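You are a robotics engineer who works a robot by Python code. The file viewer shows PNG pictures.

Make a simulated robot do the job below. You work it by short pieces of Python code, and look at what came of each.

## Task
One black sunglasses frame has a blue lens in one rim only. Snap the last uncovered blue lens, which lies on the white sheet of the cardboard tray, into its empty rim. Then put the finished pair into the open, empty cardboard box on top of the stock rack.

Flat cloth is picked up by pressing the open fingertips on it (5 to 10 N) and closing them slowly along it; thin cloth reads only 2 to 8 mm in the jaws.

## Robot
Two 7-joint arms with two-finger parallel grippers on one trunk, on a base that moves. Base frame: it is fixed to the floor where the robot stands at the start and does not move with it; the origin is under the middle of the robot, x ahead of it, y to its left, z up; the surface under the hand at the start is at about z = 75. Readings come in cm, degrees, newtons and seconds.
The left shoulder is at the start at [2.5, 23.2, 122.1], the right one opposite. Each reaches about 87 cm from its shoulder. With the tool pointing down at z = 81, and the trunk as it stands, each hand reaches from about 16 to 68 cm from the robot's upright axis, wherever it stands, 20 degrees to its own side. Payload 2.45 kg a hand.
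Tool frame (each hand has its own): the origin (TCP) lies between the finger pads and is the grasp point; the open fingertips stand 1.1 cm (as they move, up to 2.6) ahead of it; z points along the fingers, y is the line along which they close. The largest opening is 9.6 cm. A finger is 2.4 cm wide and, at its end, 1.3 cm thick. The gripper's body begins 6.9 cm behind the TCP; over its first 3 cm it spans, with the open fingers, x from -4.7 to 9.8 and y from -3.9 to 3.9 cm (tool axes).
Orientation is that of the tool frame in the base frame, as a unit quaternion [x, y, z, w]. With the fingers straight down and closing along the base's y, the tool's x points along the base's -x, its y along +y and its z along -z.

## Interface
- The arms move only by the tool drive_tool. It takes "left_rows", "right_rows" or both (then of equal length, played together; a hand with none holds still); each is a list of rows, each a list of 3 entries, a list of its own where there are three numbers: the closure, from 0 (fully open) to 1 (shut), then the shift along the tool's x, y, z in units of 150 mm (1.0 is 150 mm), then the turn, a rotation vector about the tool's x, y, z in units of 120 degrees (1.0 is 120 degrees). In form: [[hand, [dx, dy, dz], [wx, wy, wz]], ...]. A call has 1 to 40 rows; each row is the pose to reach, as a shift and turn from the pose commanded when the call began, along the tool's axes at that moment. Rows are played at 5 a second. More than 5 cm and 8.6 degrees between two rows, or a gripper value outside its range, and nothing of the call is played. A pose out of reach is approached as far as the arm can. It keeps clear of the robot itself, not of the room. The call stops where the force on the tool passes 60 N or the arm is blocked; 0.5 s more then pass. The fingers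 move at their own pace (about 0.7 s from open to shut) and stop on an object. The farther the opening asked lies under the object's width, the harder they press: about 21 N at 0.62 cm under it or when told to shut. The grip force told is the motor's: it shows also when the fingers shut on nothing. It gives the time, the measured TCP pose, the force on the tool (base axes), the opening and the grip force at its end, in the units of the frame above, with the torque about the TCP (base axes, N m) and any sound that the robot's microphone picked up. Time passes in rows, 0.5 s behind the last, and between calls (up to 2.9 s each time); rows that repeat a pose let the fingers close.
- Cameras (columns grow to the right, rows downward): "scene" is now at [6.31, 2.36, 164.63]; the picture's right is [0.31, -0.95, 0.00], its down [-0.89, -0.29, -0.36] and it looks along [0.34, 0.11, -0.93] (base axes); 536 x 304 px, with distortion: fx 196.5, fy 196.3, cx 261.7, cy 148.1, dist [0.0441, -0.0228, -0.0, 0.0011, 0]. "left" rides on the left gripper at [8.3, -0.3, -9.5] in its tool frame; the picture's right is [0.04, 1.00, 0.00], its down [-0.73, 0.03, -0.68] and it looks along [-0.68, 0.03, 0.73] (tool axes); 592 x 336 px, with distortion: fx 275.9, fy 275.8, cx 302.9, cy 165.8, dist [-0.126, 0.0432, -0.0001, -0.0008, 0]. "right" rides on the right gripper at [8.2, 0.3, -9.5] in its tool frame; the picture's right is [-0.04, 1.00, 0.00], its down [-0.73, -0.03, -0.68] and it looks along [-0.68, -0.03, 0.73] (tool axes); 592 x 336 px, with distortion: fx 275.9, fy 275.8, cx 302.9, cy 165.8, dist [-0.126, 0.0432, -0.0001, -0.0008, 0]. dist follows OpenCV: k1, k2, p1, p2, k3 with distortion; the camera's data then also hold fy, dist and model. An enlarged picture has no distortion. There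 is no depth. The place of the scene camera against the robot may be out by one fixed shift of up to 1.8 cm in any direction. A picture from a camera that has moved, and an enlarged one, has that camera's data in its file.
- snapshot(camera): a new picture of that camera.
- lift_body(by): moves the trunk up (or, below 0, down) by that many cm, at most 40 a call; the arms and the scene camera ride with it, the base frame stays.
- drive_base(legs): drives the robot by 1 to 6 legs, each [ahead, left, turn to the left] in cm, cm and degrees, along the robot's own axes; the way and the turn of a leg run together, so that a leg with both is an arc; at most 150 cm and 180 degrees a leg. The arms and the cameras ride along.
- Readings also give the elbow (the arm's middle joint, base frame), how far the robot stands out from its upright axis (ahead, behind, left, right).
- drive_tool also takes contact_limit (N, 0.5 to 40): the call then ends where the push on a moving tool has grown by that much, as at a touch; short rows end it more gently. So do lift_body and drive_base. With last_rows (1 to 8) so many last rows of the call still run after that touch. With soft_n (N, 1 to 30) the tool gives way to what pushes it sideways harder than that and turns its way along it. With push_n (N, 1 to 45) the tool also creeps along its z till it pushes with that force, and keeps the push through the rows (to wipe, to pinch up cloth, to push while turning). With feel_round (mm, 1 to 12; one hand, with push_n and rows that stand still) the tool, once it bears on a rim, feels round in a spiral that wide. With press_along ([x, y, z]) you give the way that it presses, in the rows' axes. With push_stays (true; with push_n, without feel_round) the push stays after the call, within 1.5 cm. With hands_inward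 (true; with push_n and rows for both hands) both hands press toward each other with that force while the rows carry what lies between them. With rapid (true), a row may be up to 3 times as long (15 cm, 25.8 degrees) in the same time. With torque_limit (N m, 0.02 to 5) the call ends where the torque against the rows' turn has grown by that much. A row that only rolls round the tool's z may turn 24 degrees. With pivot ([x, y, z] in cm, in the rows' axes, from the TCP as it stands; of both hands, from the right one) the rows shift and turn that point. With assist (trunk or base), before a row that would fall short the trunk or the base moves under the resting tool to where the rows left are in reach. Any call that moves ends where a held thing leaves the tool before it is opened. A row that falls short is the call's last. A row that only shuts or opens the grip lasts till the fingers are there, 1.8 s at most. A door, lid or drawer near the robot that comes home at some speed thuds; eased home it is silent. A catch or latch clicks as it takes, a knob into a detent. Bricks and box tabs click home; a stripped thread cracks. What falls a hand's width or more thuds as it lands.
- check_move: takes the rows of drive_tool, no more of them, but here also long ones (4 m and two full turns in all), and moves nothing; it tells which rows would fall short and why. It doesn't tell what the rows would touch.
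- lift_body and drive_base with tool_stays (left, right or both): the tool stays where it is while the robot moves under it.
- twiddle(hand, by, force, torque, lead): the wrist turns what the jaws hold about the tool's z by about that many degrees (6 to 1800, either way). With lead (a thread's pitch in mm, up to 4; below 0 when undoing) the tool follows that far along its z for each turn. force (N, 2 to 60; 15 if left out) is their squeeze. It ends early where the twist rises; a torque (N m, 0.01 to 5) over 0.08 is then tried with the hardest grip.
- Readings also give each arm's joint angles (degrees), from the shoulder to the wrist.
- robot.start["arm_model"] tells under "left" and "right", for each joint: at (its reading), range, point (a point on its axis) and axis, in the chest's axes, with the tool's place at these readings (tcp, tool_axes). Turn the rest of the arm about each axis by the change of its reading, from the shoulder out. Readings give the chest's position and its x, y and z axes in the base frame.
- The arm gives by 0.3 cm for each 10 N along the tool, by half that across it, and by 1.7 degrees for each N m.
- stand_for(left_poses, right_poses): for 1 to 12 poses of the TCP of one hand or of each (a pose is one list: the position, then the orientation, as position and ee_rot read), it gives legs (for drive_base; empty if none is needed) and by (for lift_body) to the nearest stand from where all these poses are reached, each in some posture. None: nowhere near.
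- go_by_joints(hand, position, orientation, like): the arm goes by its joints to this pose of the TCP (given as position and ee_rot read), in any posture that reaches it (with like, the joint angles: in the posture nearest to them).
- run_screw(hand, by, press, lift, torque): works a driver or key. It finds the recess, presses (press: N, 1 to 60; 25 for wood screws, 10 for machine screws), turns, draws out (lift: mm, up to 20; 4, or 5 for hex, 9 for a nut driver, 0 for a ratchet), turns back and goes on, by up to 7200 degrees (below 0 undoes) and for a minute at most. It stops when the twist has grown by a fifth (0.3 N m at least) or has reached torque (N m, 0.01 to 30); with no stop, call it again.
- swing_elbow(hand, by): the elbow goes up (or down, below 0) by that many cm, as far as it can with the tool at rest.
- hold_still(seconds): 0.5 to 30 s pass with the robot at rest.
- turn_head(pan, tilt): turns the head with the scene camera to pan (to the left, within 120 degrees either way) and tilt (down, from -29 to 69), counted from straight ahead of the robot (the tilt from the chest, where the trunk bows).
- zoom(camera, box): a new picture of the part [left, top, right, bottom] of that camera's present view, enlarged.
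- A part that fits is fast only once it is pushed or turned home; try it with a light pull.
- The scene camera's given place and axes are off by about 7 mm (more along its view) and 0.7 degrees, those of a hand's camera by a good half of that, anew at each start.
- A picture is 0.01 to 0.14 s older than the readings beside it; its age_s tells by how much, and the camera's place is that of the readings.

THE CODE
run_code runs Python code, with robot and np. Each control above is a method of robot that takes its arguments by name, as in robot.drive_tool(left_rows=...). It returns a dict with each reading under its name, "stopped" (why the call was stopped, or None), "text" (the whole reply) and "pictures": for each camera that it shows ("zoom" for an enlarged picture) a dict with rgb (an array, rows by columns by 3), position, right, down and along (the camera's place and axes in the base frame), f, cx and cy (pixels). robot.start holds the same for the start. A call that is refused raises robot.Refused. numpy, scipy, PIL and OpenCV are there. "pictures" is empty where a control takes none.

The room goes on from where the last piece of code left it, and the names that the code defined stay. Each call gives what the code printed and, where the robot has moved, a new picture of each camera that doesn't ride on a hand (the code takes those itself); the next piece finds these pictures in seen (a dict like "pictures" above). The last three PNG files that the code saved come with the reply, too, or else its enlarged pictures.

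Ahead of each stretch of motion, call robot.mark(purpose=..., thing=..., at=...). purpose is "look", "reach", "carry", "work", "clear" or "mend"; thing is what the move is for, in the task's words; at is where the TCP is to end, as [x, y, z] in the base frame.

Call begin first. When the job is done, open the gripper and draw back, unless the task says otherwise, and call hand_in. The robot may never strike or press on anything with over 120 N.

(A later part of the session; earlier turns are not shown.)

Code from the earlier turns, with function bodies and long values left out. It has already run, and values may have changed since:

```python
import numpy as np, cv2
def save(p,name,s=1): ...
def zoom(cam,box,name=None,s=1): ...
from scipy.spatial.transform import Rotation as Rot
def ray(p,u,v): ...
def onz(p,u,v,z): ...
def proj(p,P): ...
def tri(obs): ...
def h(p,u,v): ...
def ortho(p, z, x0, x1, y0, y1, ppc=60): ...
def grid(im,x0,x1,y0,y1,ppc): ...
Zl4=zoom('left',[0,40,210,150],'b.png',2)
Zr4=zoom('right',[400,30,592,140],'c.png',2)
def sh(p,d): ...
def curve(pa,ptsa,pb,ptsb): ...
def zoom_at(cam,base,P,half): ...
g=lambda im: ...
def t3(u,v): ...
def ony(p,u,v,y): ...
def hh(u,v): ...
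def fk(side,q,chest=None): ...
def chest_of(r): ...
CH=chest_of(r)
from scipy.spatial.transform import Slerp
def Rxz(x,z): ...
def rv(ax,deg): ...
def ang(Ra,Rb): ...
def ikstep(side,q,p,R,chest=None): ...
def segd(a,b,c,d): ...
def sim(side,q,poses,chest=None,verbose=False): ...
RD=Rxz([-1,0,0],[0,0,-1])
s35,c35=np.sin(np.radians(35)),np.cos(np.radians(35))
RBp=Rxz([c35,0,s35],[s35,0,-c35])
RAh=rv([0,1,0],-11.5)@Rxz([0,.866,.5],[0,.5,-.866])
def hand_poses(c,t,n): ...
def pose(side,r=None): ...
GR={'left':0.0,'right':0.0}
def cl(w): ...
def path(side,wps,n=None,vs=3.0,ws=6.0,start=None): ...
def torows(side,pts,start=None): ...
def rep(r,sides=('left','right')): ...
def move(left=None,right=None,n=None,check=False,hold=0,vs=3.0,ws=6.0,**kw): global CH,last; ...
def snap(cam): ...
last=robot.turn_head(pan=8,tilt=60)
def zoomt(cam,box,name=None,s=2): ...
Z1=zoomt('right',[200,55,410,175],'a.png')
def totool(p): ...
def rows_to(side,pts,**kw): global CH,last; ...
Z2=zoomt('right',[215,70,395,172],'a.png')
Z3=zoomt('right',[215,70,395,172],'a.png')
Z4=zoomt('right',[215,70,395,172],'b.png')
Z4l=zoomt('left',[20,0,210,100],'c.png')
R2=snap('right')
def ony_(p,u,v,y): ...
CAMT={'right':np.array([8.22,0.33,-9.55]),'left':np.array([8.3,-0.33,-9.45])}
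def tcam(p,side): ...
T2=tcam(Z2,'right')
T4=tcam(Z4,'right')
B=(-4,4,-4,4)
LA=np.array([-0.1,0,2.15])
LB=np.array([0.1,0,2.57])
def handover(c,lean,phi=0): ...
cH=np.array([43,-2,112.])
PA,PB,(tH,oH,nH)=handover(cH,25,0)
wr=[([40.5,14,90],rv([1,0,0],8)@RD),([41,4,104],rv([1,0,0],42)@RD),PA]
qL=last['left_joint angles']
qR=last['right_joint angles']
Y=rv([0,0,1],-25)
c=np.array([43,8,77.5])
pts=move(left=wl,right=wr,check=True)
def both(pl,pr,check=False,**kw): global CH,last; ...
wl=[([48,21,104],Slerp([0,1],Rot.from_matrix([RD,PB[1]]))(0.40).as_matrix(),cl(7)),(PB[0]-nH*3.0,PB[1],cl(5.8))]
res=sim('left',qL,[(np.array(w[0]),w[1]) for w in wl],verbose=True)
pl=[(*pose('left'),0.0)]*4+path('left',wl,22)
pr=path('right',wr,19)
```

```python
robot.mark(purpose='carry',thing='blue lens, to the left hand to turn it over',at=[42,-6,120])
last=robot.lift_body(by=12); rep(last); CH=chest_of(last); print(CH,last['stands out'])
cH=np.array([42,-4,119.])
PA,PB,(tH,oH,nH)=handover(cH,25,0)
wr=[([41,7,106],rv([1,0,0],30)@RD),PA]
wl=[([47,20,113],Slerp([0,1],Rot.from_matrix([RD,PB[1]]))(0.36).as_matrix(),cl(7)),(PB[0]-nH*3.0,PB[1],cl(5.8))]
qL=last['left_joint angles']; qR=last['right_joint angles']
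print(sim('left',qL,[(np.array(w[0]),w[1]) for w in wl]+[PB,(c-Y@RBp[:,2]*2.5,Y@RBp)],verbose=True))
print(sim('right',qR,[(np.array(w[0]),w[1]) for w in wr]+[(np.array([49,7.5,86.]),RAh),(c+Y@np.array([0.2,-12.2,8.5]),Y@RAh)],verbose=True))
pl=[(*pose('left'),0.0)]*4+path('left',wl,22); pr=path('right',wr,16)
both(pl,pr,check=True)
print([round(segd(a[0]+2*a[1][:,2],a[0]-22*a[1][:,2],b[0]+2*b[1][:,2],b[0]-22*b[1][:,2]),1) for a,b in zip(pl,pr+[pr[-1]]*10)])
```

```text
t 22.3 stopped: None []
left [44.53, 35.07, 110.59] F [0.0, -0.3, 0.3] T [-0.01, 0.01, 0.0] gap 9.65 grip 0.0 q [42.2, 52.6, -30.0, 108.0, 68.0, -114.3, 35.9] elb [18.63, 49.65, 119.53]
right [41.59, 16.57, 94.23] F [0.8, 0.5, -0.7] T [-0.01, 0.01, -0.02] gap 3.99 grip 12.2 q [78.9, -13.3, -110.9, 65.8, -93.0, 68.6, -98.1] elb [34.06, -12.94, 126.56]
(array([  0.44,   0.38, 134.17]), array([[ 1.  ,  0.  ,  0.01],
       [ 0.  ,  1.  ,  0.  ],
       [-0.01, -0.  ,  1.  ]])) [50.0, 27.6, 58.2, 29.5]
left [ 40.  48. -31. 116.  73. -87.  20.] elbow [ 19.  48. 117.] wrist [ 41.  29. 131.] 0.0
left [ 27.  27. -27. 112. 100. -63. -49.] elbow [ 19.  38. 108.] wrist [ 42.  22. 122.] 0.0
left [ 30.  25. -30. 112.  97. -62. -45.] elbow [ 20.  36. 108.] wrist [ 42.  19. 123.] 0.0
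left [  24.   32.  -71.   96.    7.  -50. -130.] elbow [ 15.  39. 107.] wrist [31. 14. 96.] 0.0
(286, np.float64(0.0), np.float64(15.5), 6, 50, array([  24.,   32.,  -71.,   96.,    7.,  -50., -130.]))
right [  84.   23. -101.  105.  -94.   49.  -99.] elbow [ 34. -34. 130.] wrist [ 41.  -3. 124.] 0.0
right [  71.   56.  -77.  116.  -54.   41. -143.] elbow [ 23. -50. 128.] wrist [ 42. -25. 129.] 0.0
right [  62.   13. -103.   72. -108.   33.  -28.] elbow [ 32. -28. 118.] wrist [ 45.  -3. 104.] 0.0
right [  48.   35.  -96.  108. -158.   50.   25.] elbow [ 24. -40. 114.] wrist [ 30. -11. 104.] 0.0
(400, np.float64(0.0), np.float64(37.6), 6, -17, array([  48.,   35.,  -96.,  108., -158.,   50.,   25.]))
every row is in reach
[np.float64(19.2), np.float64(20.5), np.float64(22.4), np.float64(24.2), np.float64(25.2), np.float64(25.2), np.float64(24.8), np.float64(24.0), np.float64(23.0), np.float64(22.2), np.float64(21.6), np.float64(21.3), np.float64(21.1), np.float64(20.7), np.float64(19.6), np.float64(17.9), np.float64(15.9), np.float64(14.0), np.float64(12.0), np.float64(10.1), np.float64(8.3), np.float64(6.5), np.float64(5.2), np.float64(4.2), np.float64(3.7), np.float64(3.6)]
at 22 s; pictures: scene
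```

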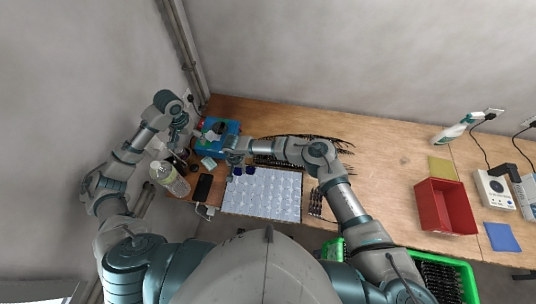

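```python
pl=[(*pose('left'),0.0)]*1+path('left',wl,21); pr=path('right',wr,17)
r=both(pl,pr)
L2=snap('left'); R3=snap('right'); save(L2,'a.png',2); save(R3,'b.png',2)
S2=snap('scene'); Zh=zoom_at('scene',S2,cH+[0,2,0],36); save(Zh,'c.png',2)
```

```text
t 27.8 stopped: None [("left joints allow a turn about the tool's z of", [120.0, -260.0]), ("right joints allow a turn about the tool's z of", [360.0, -30.0])]
left [41.92, 1.08, 118.42] F [0.1, 0.0, 0.0] T [0.02, -0.03, 0.04] gap 5.64 grip 0.0 q [29.0, 30.8, -29.9, 113.7, 102.5, -59.6, -48.2] elb [18.97, 39.17, 108.9]
right [41.86, -5.93, 120.01] F [1.2, 1.2, 0.6] T [0.03, -0.03, -0.02] gap 3.99 grip 12.3 q [71.2, 56.3, -75.9, 116.5, -54.5, 41.6, -142.1] elb [22.62, -50.26, 127.83]
at 28 s; pictures: scene, a.png, b.png, c.png
```

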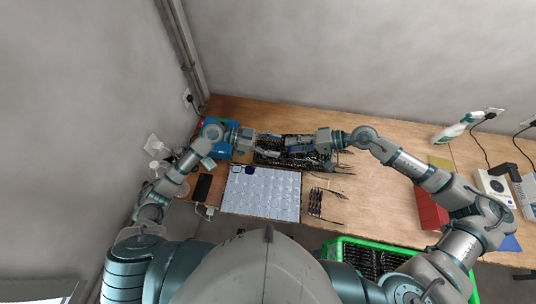

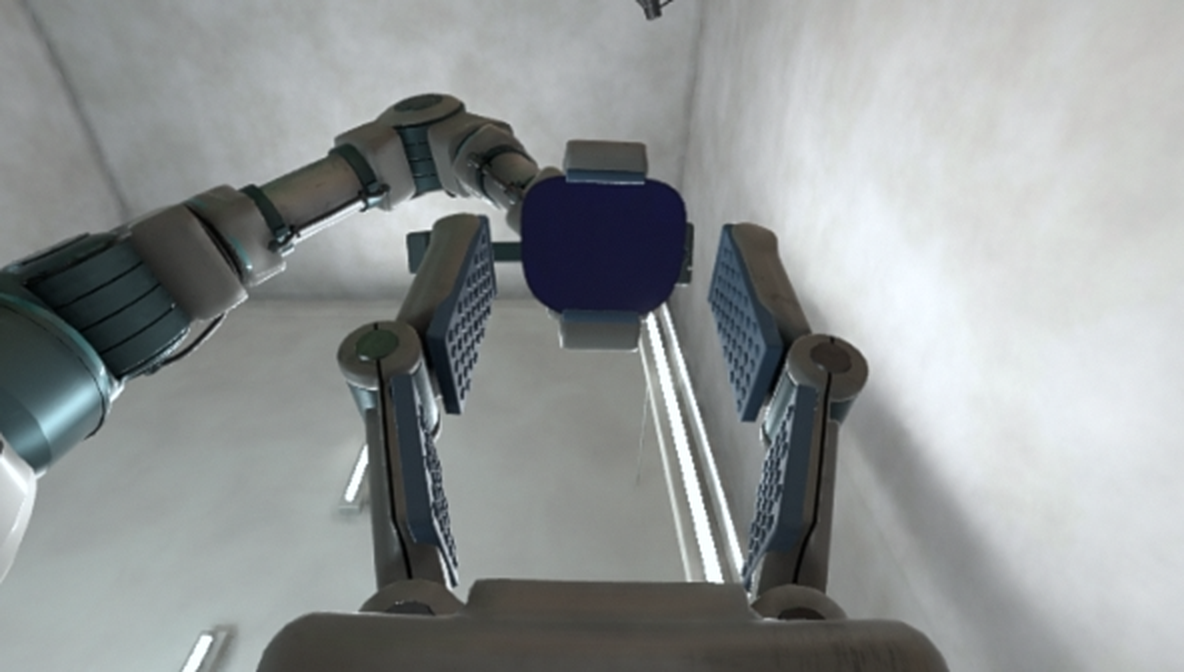

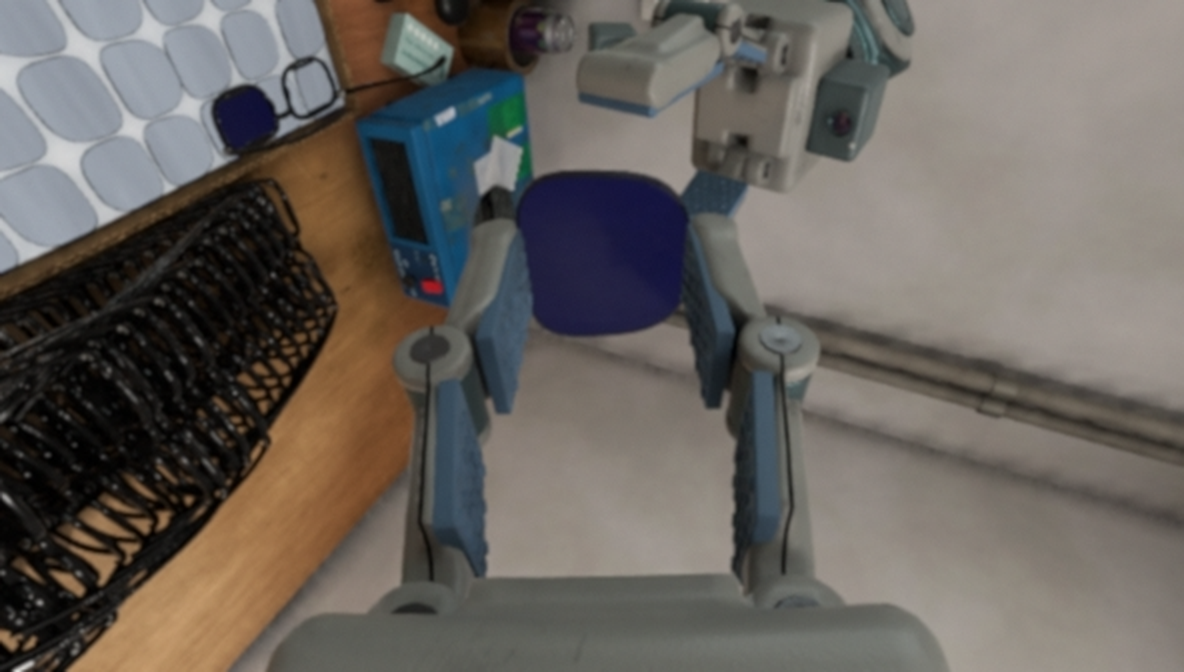

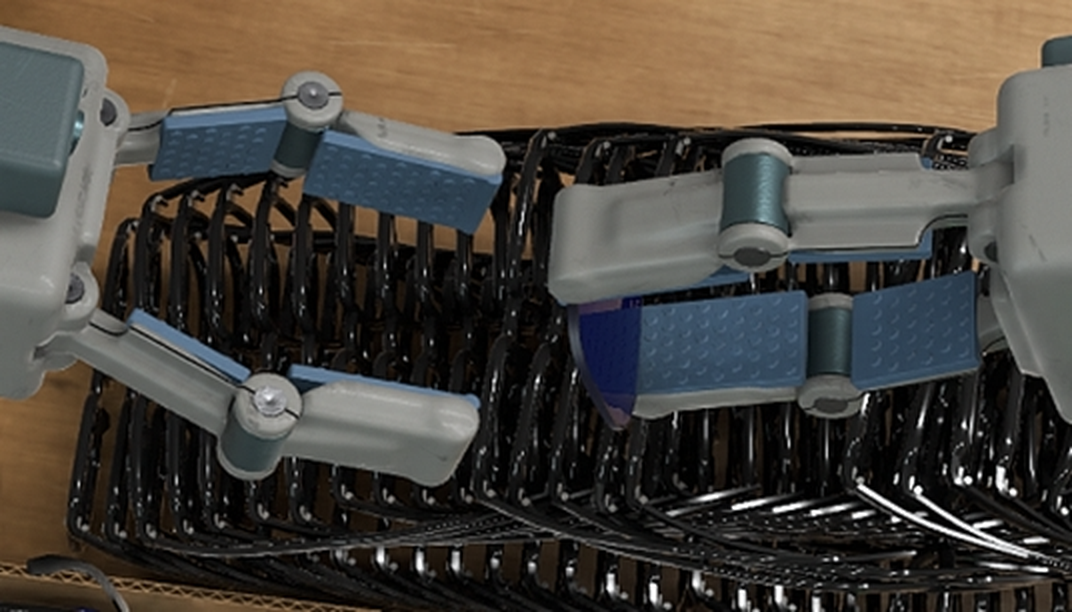

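```python
Zb1=zoomt('left',[215,62,395,180],'a.png')
Za1=zoomt('right',[240,15,400,125],'b.png')
TB=tcam(Zb1,'left')
def reframe(p,O,R):
    q=dict(p); q['position']=R.T@(np.array(p['position'])-O)
    for k in ('right','down','along'): q[k]=R.T@p[k]
    return q
# lens-target frame inside B: x=t, y=o, z=-n
RLB=np.stack([[c35,0,s35],[0,-1,0],[s35,0,-c35]],1)
TBl=reframe(TB,LB,RLB)
B=(-4.5,4.5,-4.5,4.5)
save(grid(g(ortho(TBl,-3.0,*B,100)),*B,100),'c.png')
pa,Ra=pose('right'); pb,Rb=pose('left')
print('lens by kinematics in target frame',RLB.T@(Rb.T@(pa+Ra@LA-pb)-LB), TBl['position'])
print(np.degrees(Rot.from_matrix((Rb@RLB).T@np.stack([-Ra[:,1],Ra[:,0],Ra[:,2]],1)).as_rotvec()))
```

```text
lens by kinematics in target frame [-0.03 -0.04 -2.83] [-0.18  0.33 14.55]
[-0.44  0.15 -0.38]
at 28 s; pictures: a.png, b.png, c.png
```

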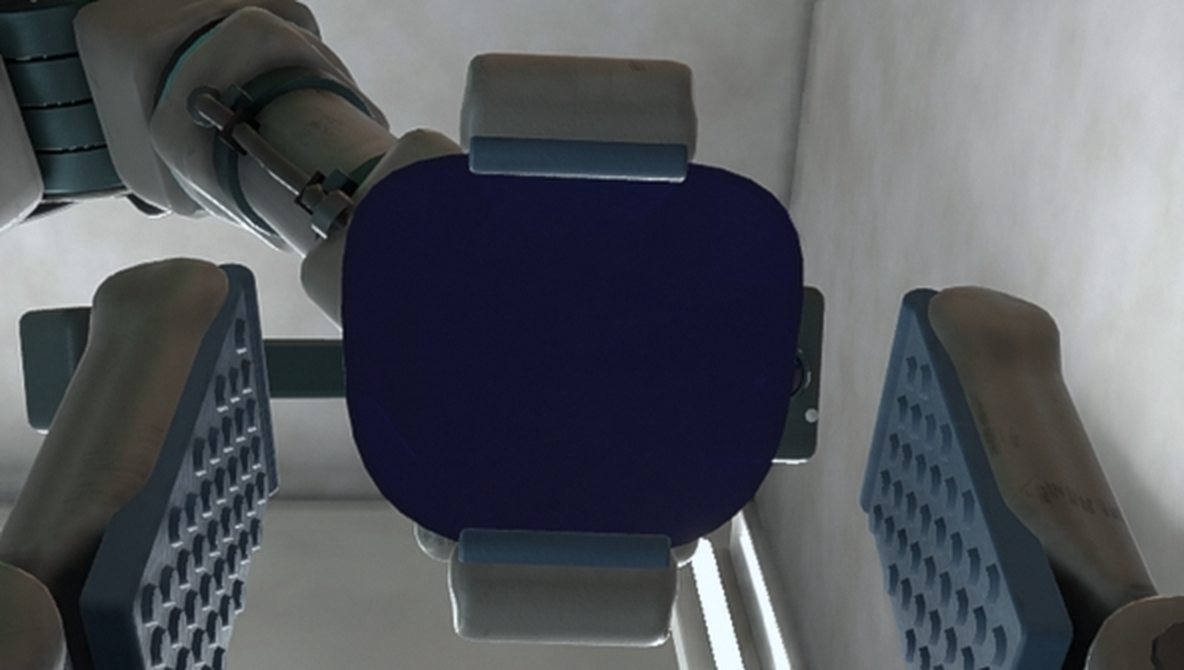

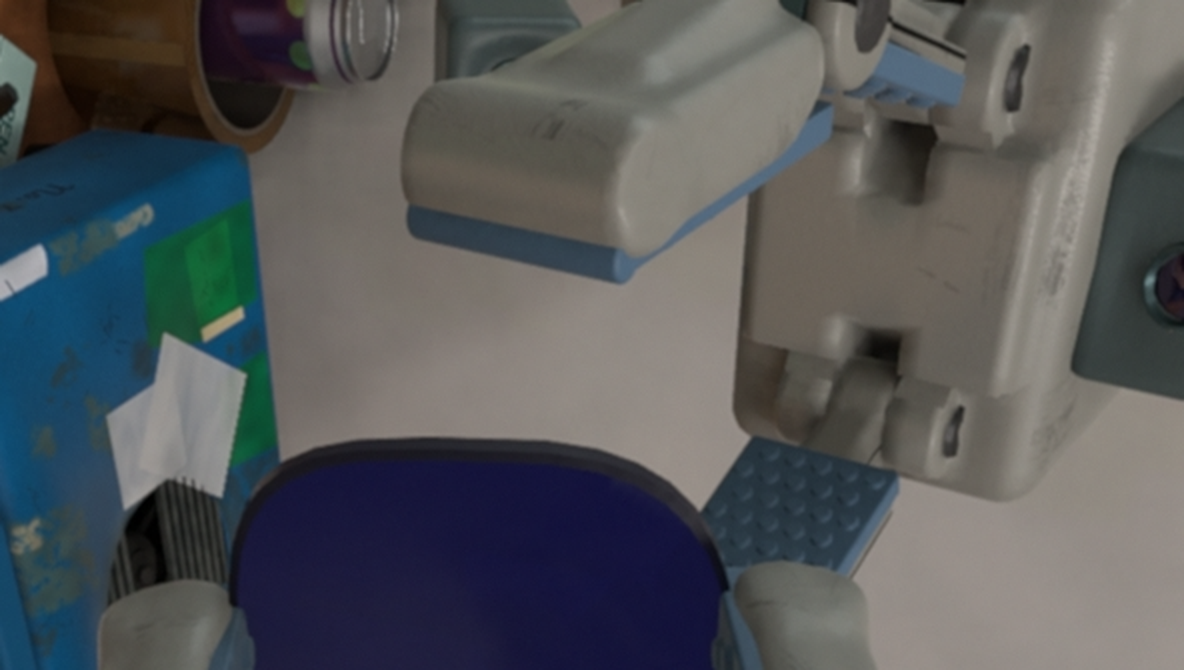

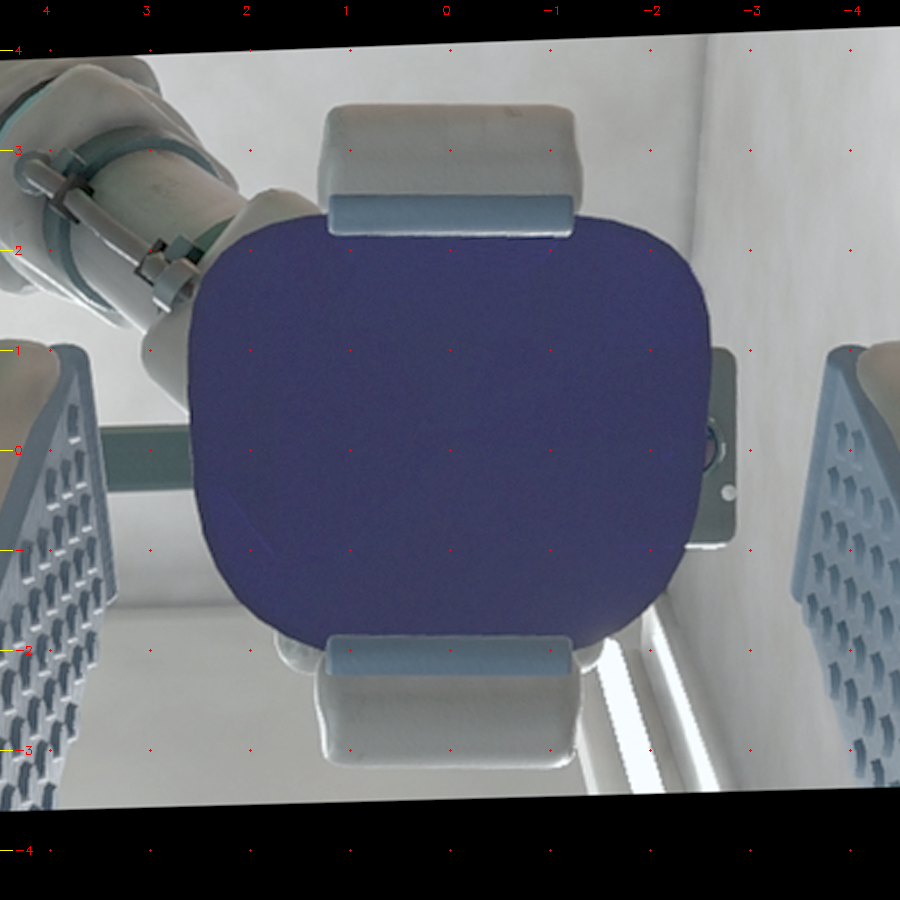

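```python
TA=tcam(Za1,'right')
def onx(p,u,v,x):
    o,d=ray(p,u,v); return o+d*(x-o[0])/d[0]
print('near low',onx(TA,*hh(625,284),2.69),'near up',onx(TA,*hh(409,235),2.69))
Zh2=zoom_at('scene',S2,cH+[0,2.5,0],22); save(Zh2,'a.png',2)
# overlay of kinematic pad corners
im=cv2.resize(Zh2['rgb'],None,fx=2,fy=2,interpolation=cv2.INTER_CUBIC)
out={}
for s,(p,R),gap,ext in (('B',(pb,Rb),5.64,2.1),('A',(pa,Ra),3.99,2.3)):
    for sx in (-1,1):
        for sy in (-1,1):
            P=p+R@[1.22*sx,gap/2*sy,ext]; uv=proj(Zh2,P)[0]*2+.5; print(s,sx,sy,P,uv); cv2.circle(im,tuple(uv.round().astype(int)),3,(255,0,0),-1)
save(im,'b.png')
print(Zh2['f']*2/np.linalg.norm(Zh2['position']-cH), Zh2['position'])
```

```text
near low [2.69 1.31 4.51] near up [ 2.69 -0.68  5.95]
B -1 -1 [ 39.1   -1.19 119.26] [499.86 480.75]
B -1 1 [ 44.74  -1.21 119.26] [534.77 141.47]
B 1 -1 [ 39.1   -0.77 116.85] [455.91 557.57]
B 1 1 [ 44.74  -0.78 116.85] [491.5  225.33]
A -1 -1 [ 43.08  -4.69 117.23] [750.35 338.74]
A -1 1 [ 43.05  -2.99 120.84] [662.69 195.38]
A 1 -1 [ 40.64  -4.71 117.22] [741.13 484.54]
A 1 1 [ 40.61  -3.01 120.83] [651.45 345.26]
69.78612759762038 [  6.63   1.01 177.68]
at 28 s; pictures: a.png, b.png
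```

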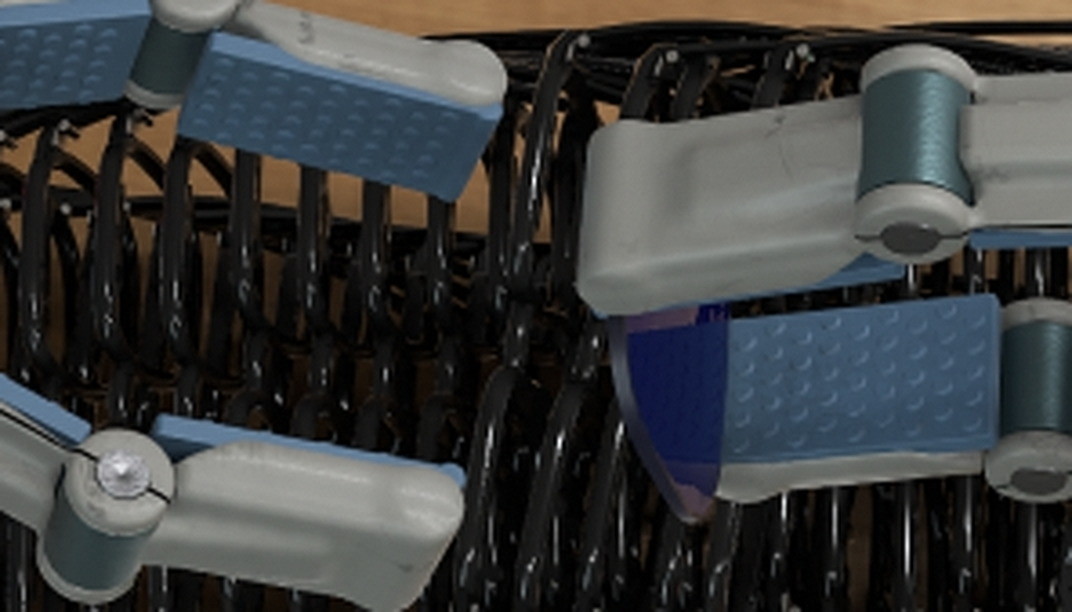

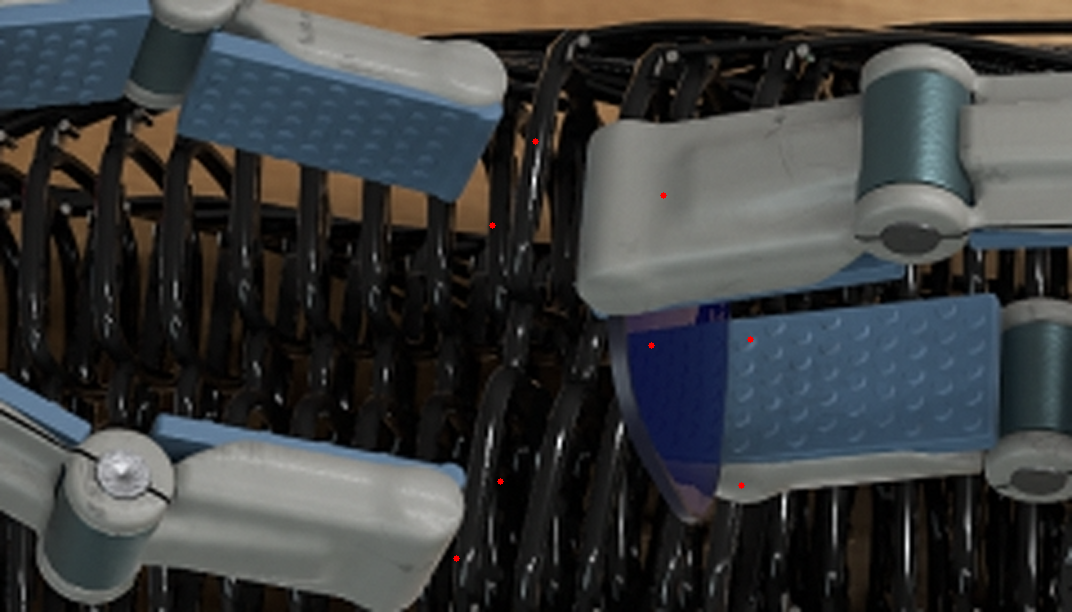

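```python
tgt=pb+nH*2.85+tH*0.18
robot.mark(purpose='reach',thing='blue lens',at=tgt.tolist())
pts=path('left',[(tgt,PB[1],cl(5.6))],4)
pts+=[(tgt,PB[1],cl(w)) for w in (5.3,4.9,4.5,4.25,4.25)]
r=rows_to('left',pts); rep(r,['right']); print(tgt)
Zb2=zoomt('left',[215,62,395,180],'a.png')
Za2=zoomt('right',[225,55,385,175],'b.png')
Zh3=zoom_at('scene',S2,cH+[0,1,0],22); save(Zh3,'c.png',2)
```

```text
t 30.3 stopped: None [('left_mean force', [-0.45, 0.39, 0.58]), ('right_mean force', [0.24, -0.12, -0.52]), ("left joints allow a turn about the tool's z of", [120.0, -260.0])]
left [41.97, -1.67, 119.44] F [-1.1, 0.0, 0.9] T [-0.01, 0.01, 0.09] gap 4.76 grip 12.7 q [31.7, 27.9, -32.7, 113.8, 98.6, -58.2, -44.3] elb [20.58, 37.77, 109.13]
t 30.3 stopped: None [('left_mean force', [-0.45, 0.39, 0.58]), ('right_mean force', [0.24, -0.12, -0.52]), ("left joints allow a turn about the tool's z of", [120.0, -260.0])]
right [41.87, -5.97, 119.98] F [0.9, -0.1, -1.0] T [-0.06, -0.03, -0.13] gap 3.99 grip 11.8 q [71.2, 56.3, -75.9, 116.5, -54.6, 41.6, -142.1] elb [22.62, -50.26, 127.83]
[ 41.92  -1.58 119.46]
at 30 s; pictures: scene, a.png, b.png, c.png
```

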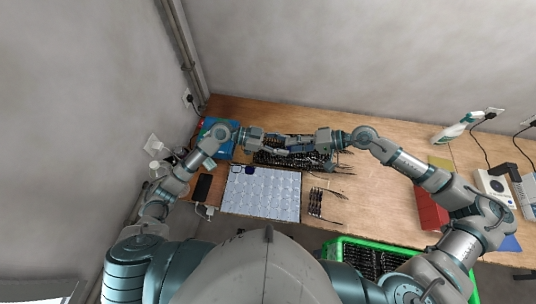

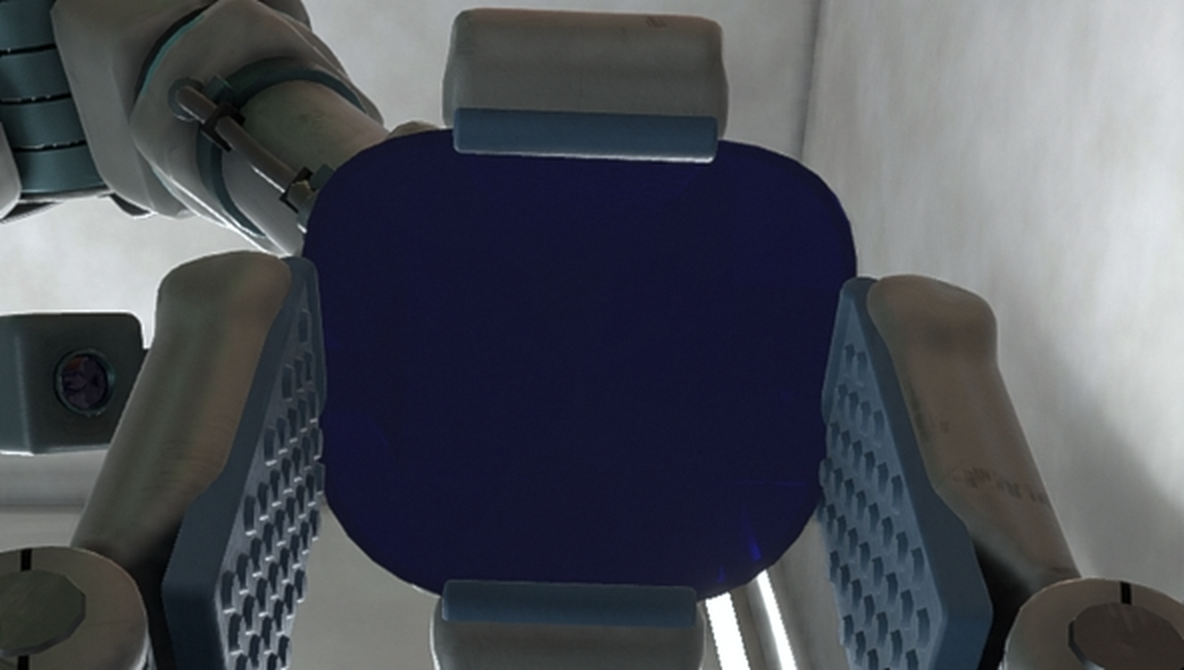

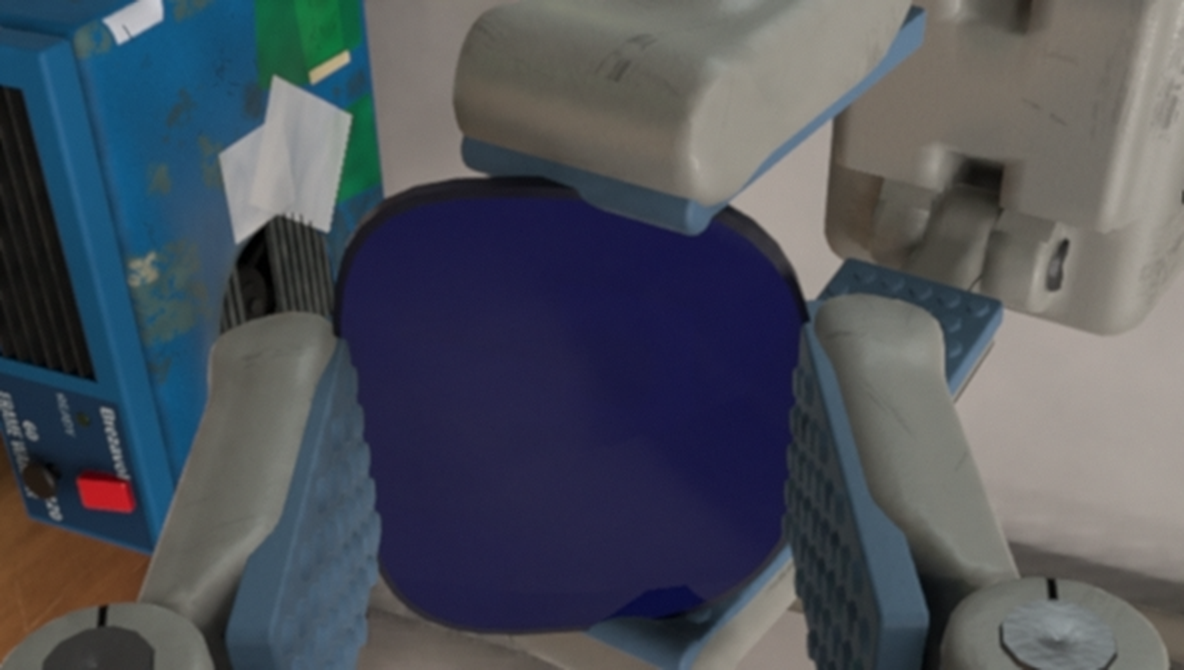

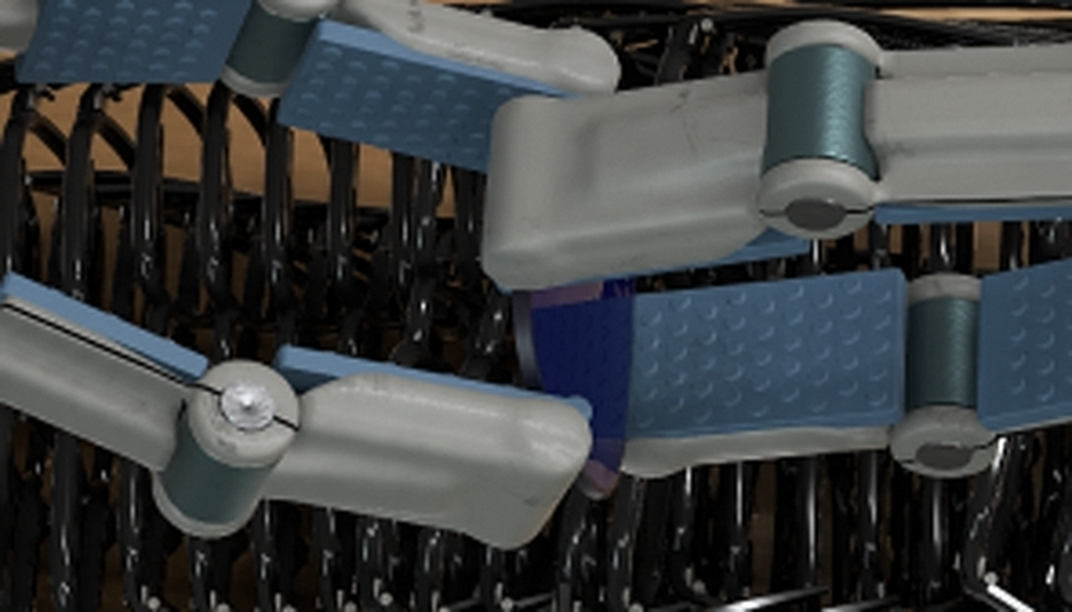

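```python
Zt1=zoomt('right',[70,5,240,100],'a.png')
Zt2=zoom_at('scene',S2,[49,14,83],25); save(Zt2,'b.png',2)
qL=last['left_joint angles']; qR=last['right_joint angles']
G=np.array([49.2,8.2,85]); 
for P in ([38,21,98],[40,19,97],[42,19,103]):
    print(sim('left',qL,[(np.array(P,float),Y@RBp),(c-Y@RBp[:,2]*2.5,Y@RBp)],verbose=True))
```

```text
left [  21.   63.  -54.  133.   29.  -60. -137.] elbow [ 10.  53. 118.] wrist [ 27.  26. 115.] 0.0
left [  19.   31.  -63.   97.    8.  -50. -138.] elbow [ 13.  38. 105.] wrist [31. 14. 96.] 0.0
(205, np.float64(0.0), np.float64(15.5), 11, 53, array([  19.,   31.,  -63.,   97.,    8.,  -50., -138.]))
left [  26.   58.  -58.  129.   28.  -61. -137.] elbow [ 12.  51. 117.] wrist [ 29.  24. 114.] 0.0
left [  20.   32.  -66.   97.    8.  -50. -135.] elbow [ 14.  39. 106.] wrist [31. 14. 96.] 0.0
(196, np.float64(0.0), np.float64(15.5), 15, 51, array([  20.,   32.,  -66.,   97.,    8.,  -50., -135.]))
left [  34.   59.  -55.  132.   38.  -68. -139.] elbow [ 14.  51. 118.] wrist [ 31.  24. 120.] 0.0
left [  21.   32.  -66.   97.    8.  -50. -135.] elbow [ 14.  39. 106.] wrist [31. 14. 96.] 0.0
(202, np.float64(0.0), np.float64(15.3), 12, 51, array([  21.,   32.,  -66.,   97.,    8.,  -50., -135.]))
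at 30 s; pictures: a.png, b.png
```

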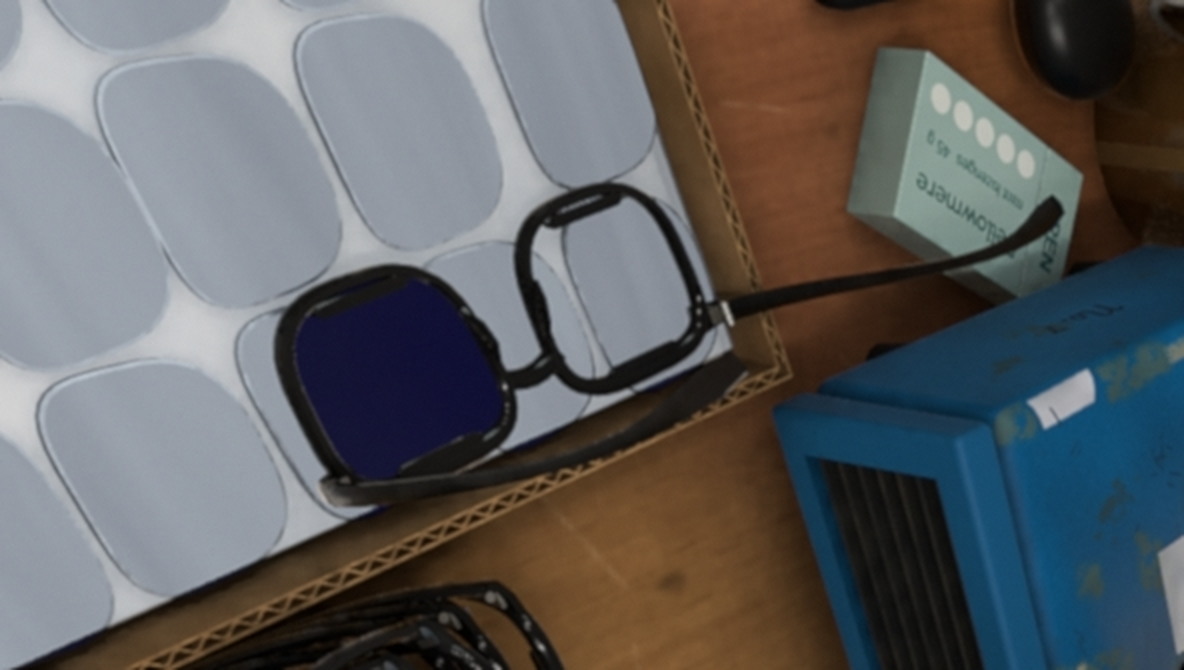

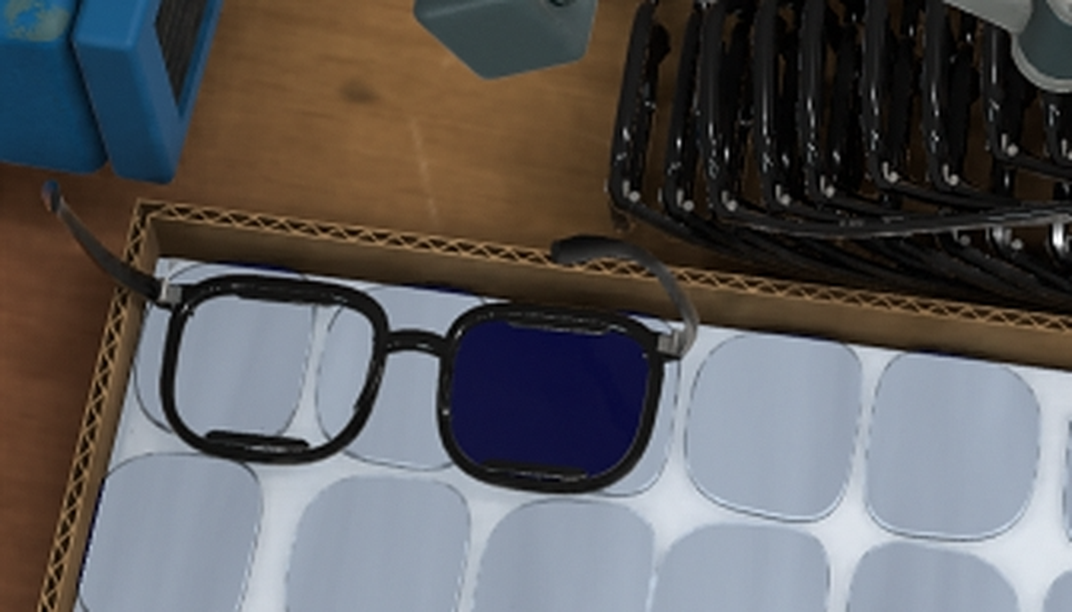

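```python
def align(p,uv,P):
    # shift camera so that pixel uv hits known point P
    o,d=ray(p,*hh(*uv)); v=np.array(P)-o; return sh(p,v-d*(v@d))
HR=np.array([50.45,9.22,77.7]); HL=np.array([50.45,22.8,77.7])
print(onz(Zt1,*hh(330,492),77.7),onz(Zt1,*hh(725,313),77.7),onz(Zt2,*hh(680,345),77.7),onz(Zt2,*hh(164,294),77.7))
a=align(Zt1,(330,492),HR); b=align(Zt2,(680,345),HR); l=align(Zl4,(514,234),HR); rr=align(Zr4,(90,316),HR)
print('tipR',tri([h(a,740,365),h(b,556,252),h(rr,720,496)]))
print('tipL',tri([h(a,1056,206),h(b,50,192),h(l,734,412)]))
curve(a,[(380,492),(430,486),(480,478),(530,467)],l,[(514,234),(400,256),(300,286),(200,322),(100,356),(0,380)])
print()
curve(a,[(780,298),(850,283),(920,270),(980,254),(1020,236),(1056,206)],l,[(1122,250),(1110,295),(1060,345),(1000,382),(930,407),(850,415),(780,413),(734,412)])
print()
curve(a,[(380,492),(430,486),(480,478),(530,467),(600,447),(660,417),(740,365)],b,[(686,345),(690,320),(680,290),(660,266),(635,252),(600,247),(556,252)])
```

```text
[50.28  9.22 77.7 ] [50.11 22.58 77.7 ] [50.67 10.55 77.7 ] [50.27 24.09 77.7 ]
tipR (array([46.12, 10.95, 92.09]), [0.1, 0.13, 0.03])
tipL (array([46.21, 22.59, 91.62]), [0.09, 0.09, 0.16])
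(array([49.74,  8.65, 80.9 ]), [0.0, 0.0])
(array([49.32,  8.72, 82.91]), [0.0, 0.0])
(array([48.97,  8.94, 84.6 ]), [0.0, 0.0])
(array([48.61,  9.25, 86.14]), [0.0, 0.0])

(array([49.91, 23.38, 79.34]), [0.0, 0.0])
(array([49.42, 23.98, 81.78]), [0.0, 0.0])
(array([48.86, 24.19, 84.52]), [0.0, 0.0])
(array([48.24, 24.3 , 86.87]), [0.0, 0.0])
(array([47.71, 24.55, 88.27]), [0.0, 0.0])
(array([47.04, 25.25, 89.19]), [0.0, 0.0])

(array([49.84,  8.79, 80.65]), [0.0, 0.0])
(array([49.39,  8.82, 82.74]), [0.0, 0.0])
(array([48.95,  8.91, 84.67]), [0.0, 0.0])
(array([48.52,  9.1 , 86.38]), [0.0, 0.0])
(array([48.1 ,  9.81, 88.07]), [0.0, 0.0])
(array([47.29, 10.22, 89.91]), [0.04, 0.04])
(array([45.55,  9.7 , 93.68]), [0.05, 0.05])
at 30 s; pictures: none, as the robot has not moved
```

```python
G=np.array([49.0,8.9,84.5]); RAh=rv([0,1,0],-12.5)@Rxz([0,.866,.5],[0,.5,-.866])
PG=G-RAh[:,2]*1.2
pa,Ra=pose('right'); pb,Rb=pose('left')
sl=Slerp([0,1],Rot.from_matrix([Ra,RAh]))
wr=[(pa-Ra[:,2]*3.0,Ra,cl(5.2)),(np.array([42.5,-12,116]),sl(0.12).as_matrix(),cl(5)),(np.array([45.5,-7,100]),sl(0.65).as_matrix(),cl(3.5)),(PG-RAh[:,2]*2.2+[0,-2.2,0],RAh,cl(3.0))]
def spheres(p,R):
    L=[((0,0,1),3.7),((0,0,-2),4.5),((0,0,-9),5.2),((0,0,-14),4.5),((0,0,-20.6),6.5),((8.6,0,-10),2.2)]
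    return [(p+R@np.array(a,float),b) for a,b in L]
def clear(A,B_): return round(min(np.linalg.norm(a-b)-ra-rb for a,ra in spheres(*A[:2]) for b,rb in spheres(*B_[:2])),1)
g0=GR['right']; GR['right']=cl(5.2)
pts=[(pa,Ra,cl(4.6)),(pa,Ra,cl(5.2)),(pa,Ra,cl(5.2))]+path('right',wr,24); GR['right']=g0
cs=[float(clear(q,(pb,Rb))) for q in pts]; print(cs)
txt=robot.check_move(right_rows=torows('right',pts))['text']; print(txt)
if min(cs[10:])>1 and txt.startswith('every'):
    robot.mark(purpose='reach',thing='black sunglasses frame',at=PG.tolist())
    r=rows_to('right',pts); rep(r,['left'])
    R4=snap('right'); save(R4,'a.png',2)
    Zb3=zoomt('left',[215,62,395,180],'b.png')
```

```text
[-5.0, -5.0, -5.0, -4.6, -3.7, -2.4, -1.2, 0.5, 1.9, 2.9, 3.9, 4.8, 5.6, 6.4, 6.5, 5.5, 4.8, 4.7, 5.0, 5.9, 5.1, 4.2, 3.9, 4.0, 4.3, 4.6, 4.7]
every row is in reach
t 37.2 stopped: None [("right joints allow a turn about the tool's z of", [250.0, -210.0])]
right [48.56, 5.0, 87.35] F [0.0, -0.6, 0.2] T [-0.03, -0.02, -0.01] gap 3.09 grip 0.0 q [61.4, 19.0, -98.8, 80.6, -114.8, 36.2, -25.2] elb [31.25, -31.39, 117.86]
t 37.2 stopped: None [("right joints allow a turn about the tool's z of", [250.0, -210.0])]
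left [41.91, -1.55, 119.38] F [0.4, 0.2, 0.3] T [-0.02, 0.01, -0.04] gap 4.76 grip 13.2 q [31.6, 28.0, -32.8, 114.0, 98.5, -58.1, -44.2] elb [20.28, 37.69, 109.19]
at 37 s; pictures: scene, a.png, b.png
```

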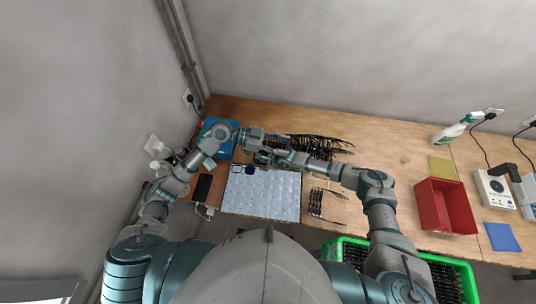

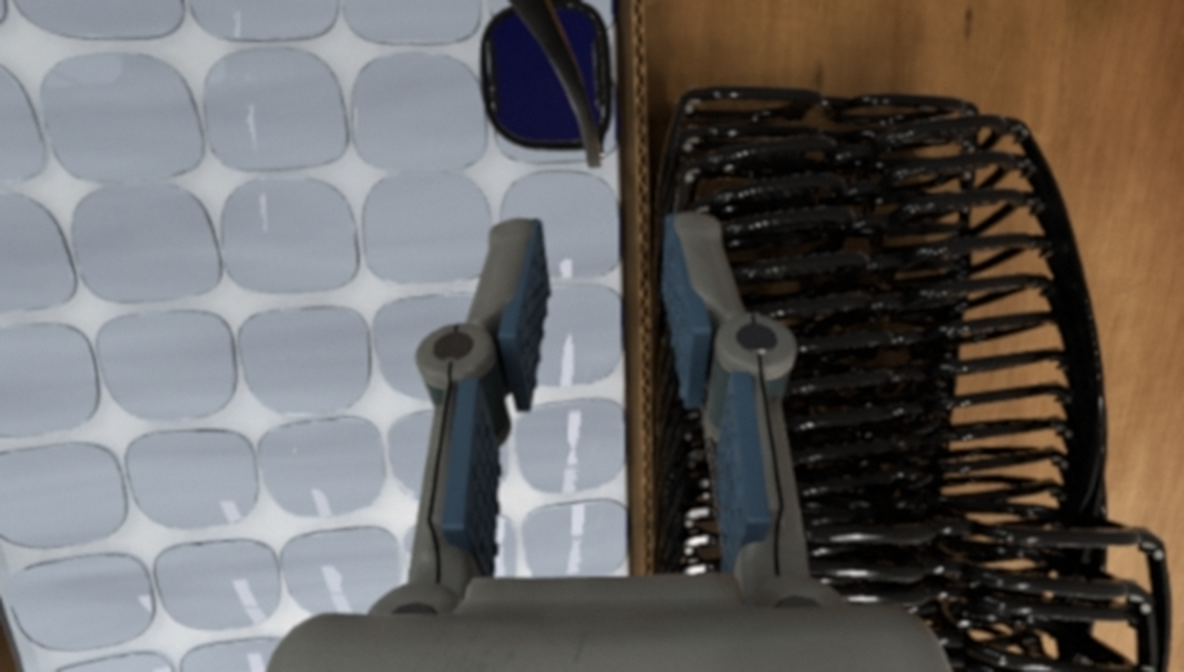

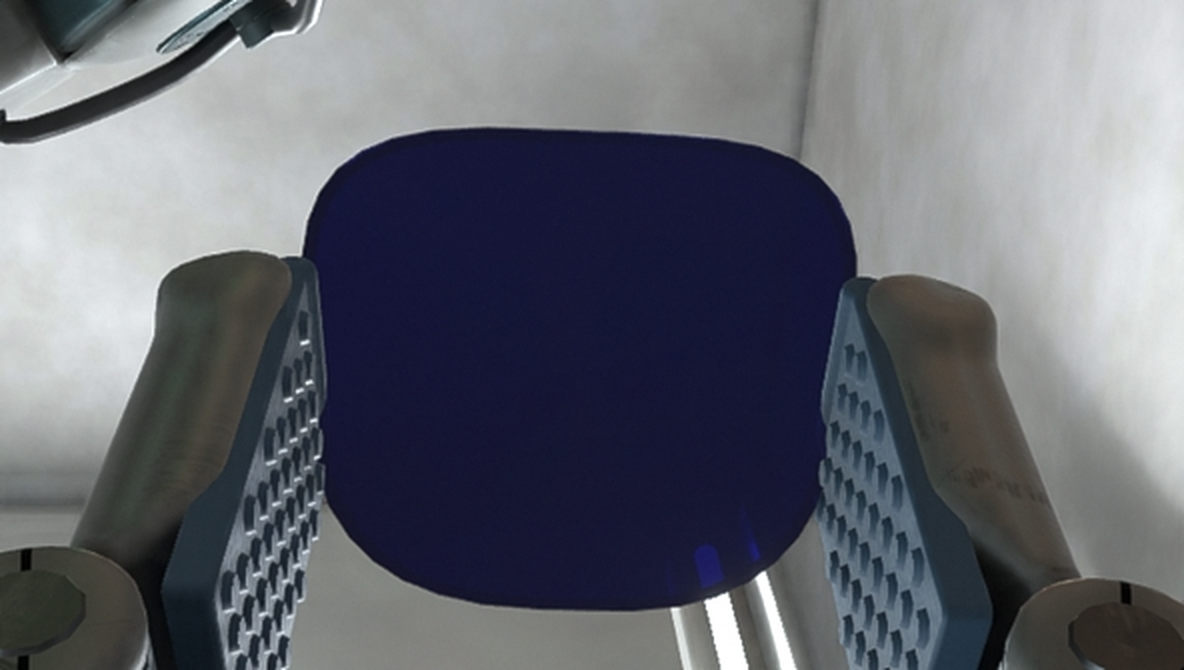

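```python
Zt3=zoomt('right',[200,0,400,125])
im=cv2.resize(g(Zt3['rgb']),None,fx=2,fy=2,interpolation=cv2.INTER_CUBIC)
TP=[HR,(49.8,8.7,80.8),(49.35,8.77,82.8),(48.96,8.92,84.6),(48.55,9.2,86.3),(48.1,9.6,88),(46.1,10.95,92.1)]
for P in TP:
    uv=proj(Zt3,P)[0]*2+.5; print(uv); cv2.circle(im,tuple(uv.round().astype(int)),3,(255,0,0),-1)
save(im,'a.png')
print(totool(Zt3)['position'], Zt3['f'])
S3=snap('scene'); Zt4=zoom_at('scene',S3,[49,11,84],28); save(Zt4,'b.png',2)
```

```text
[587.26 454.96]
[583.34 475.61]
[576.23 457.84]
[569.2  429.07]
[555.7  378.82]
[532.27 296.52]
[ 221.32 -189.02]
[ 8.38  0.48 -9.5 ] 684.8
at 37 s; pictures: a.png, b.png
```

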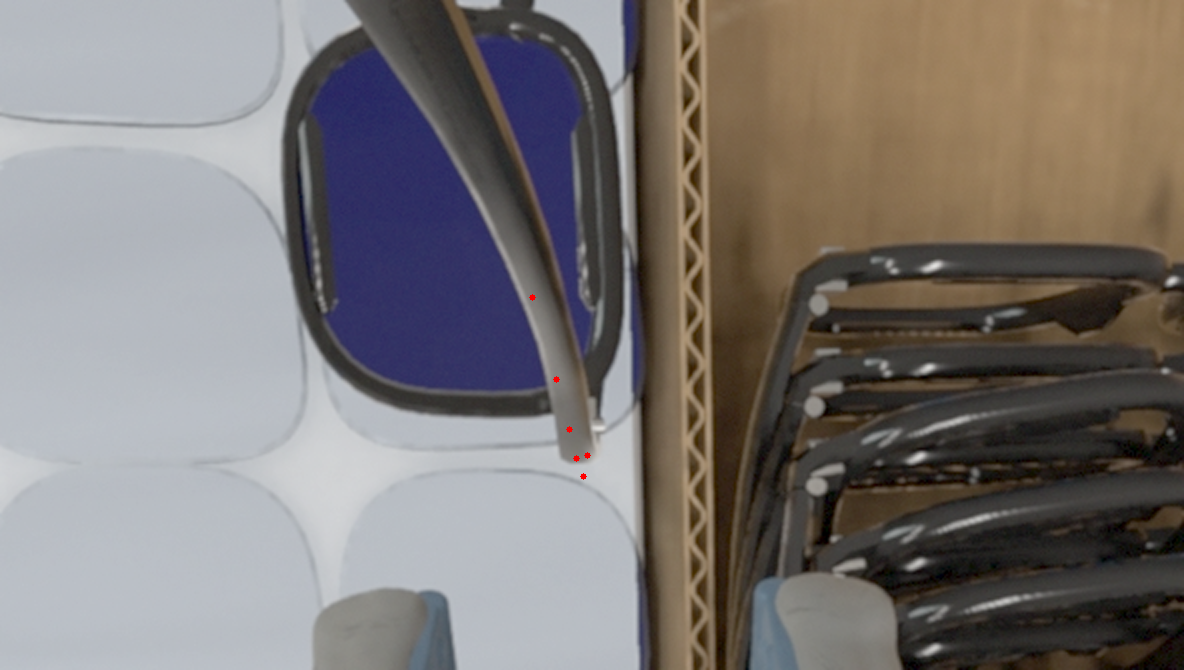

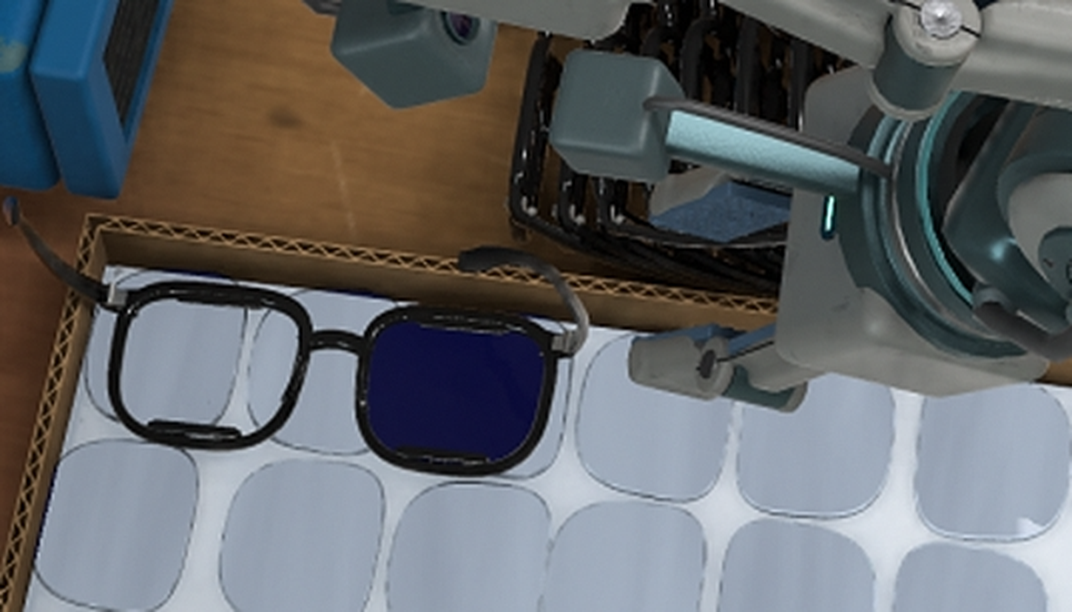

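```python
T=tcam(Zt3,'right'); o,d=ray(T,*hh(573,425)); pa,Ra=pose('right')
dist=np.linalg.norm(Zt3['position']-[48.96,8.92,84.6]); G2=pa+Ra@(o+d*dist); print(G2)
PG=G2-RAh[:,2]*1.2
pts=path('right',[(PG,RAh,cl(2.0))],5)+[(PG,RAh,cl(w)) for w in (1.4,0.8,0,0,0)]
r=rows_to('right',pts); print(PG)
Zt5=zoomt('right',[180,20,420,160],'a.png')
Zt6=zoom_at('scene',S3,[49,11,84],28); save(Zt6,'b.png',2)
```

```text
[48.86  8.79 84.54]
t 40.3 stopped: None [('left_mean force', [-0.06, -0.1, 0.09]), ('right_mean force', [-0.19, 0.11, 0.21]), ("right joints allow a turn about the tool's z of", [240.0, -170.0])]
right [48.72, 8.19, 85.59] F [-0.1, -0.6, 0.5] T [0.02, -0.03, 0.0] gap 0.27 grip 17.7 q [59.6, 12.7, -99.0, 73.5, -115.3, 35.8, -25.6] elb [31.29, -27.81, 116.36]
[48.64  8.19 85.56]
at 40 s; pictures: scene, a.png, b.png
```

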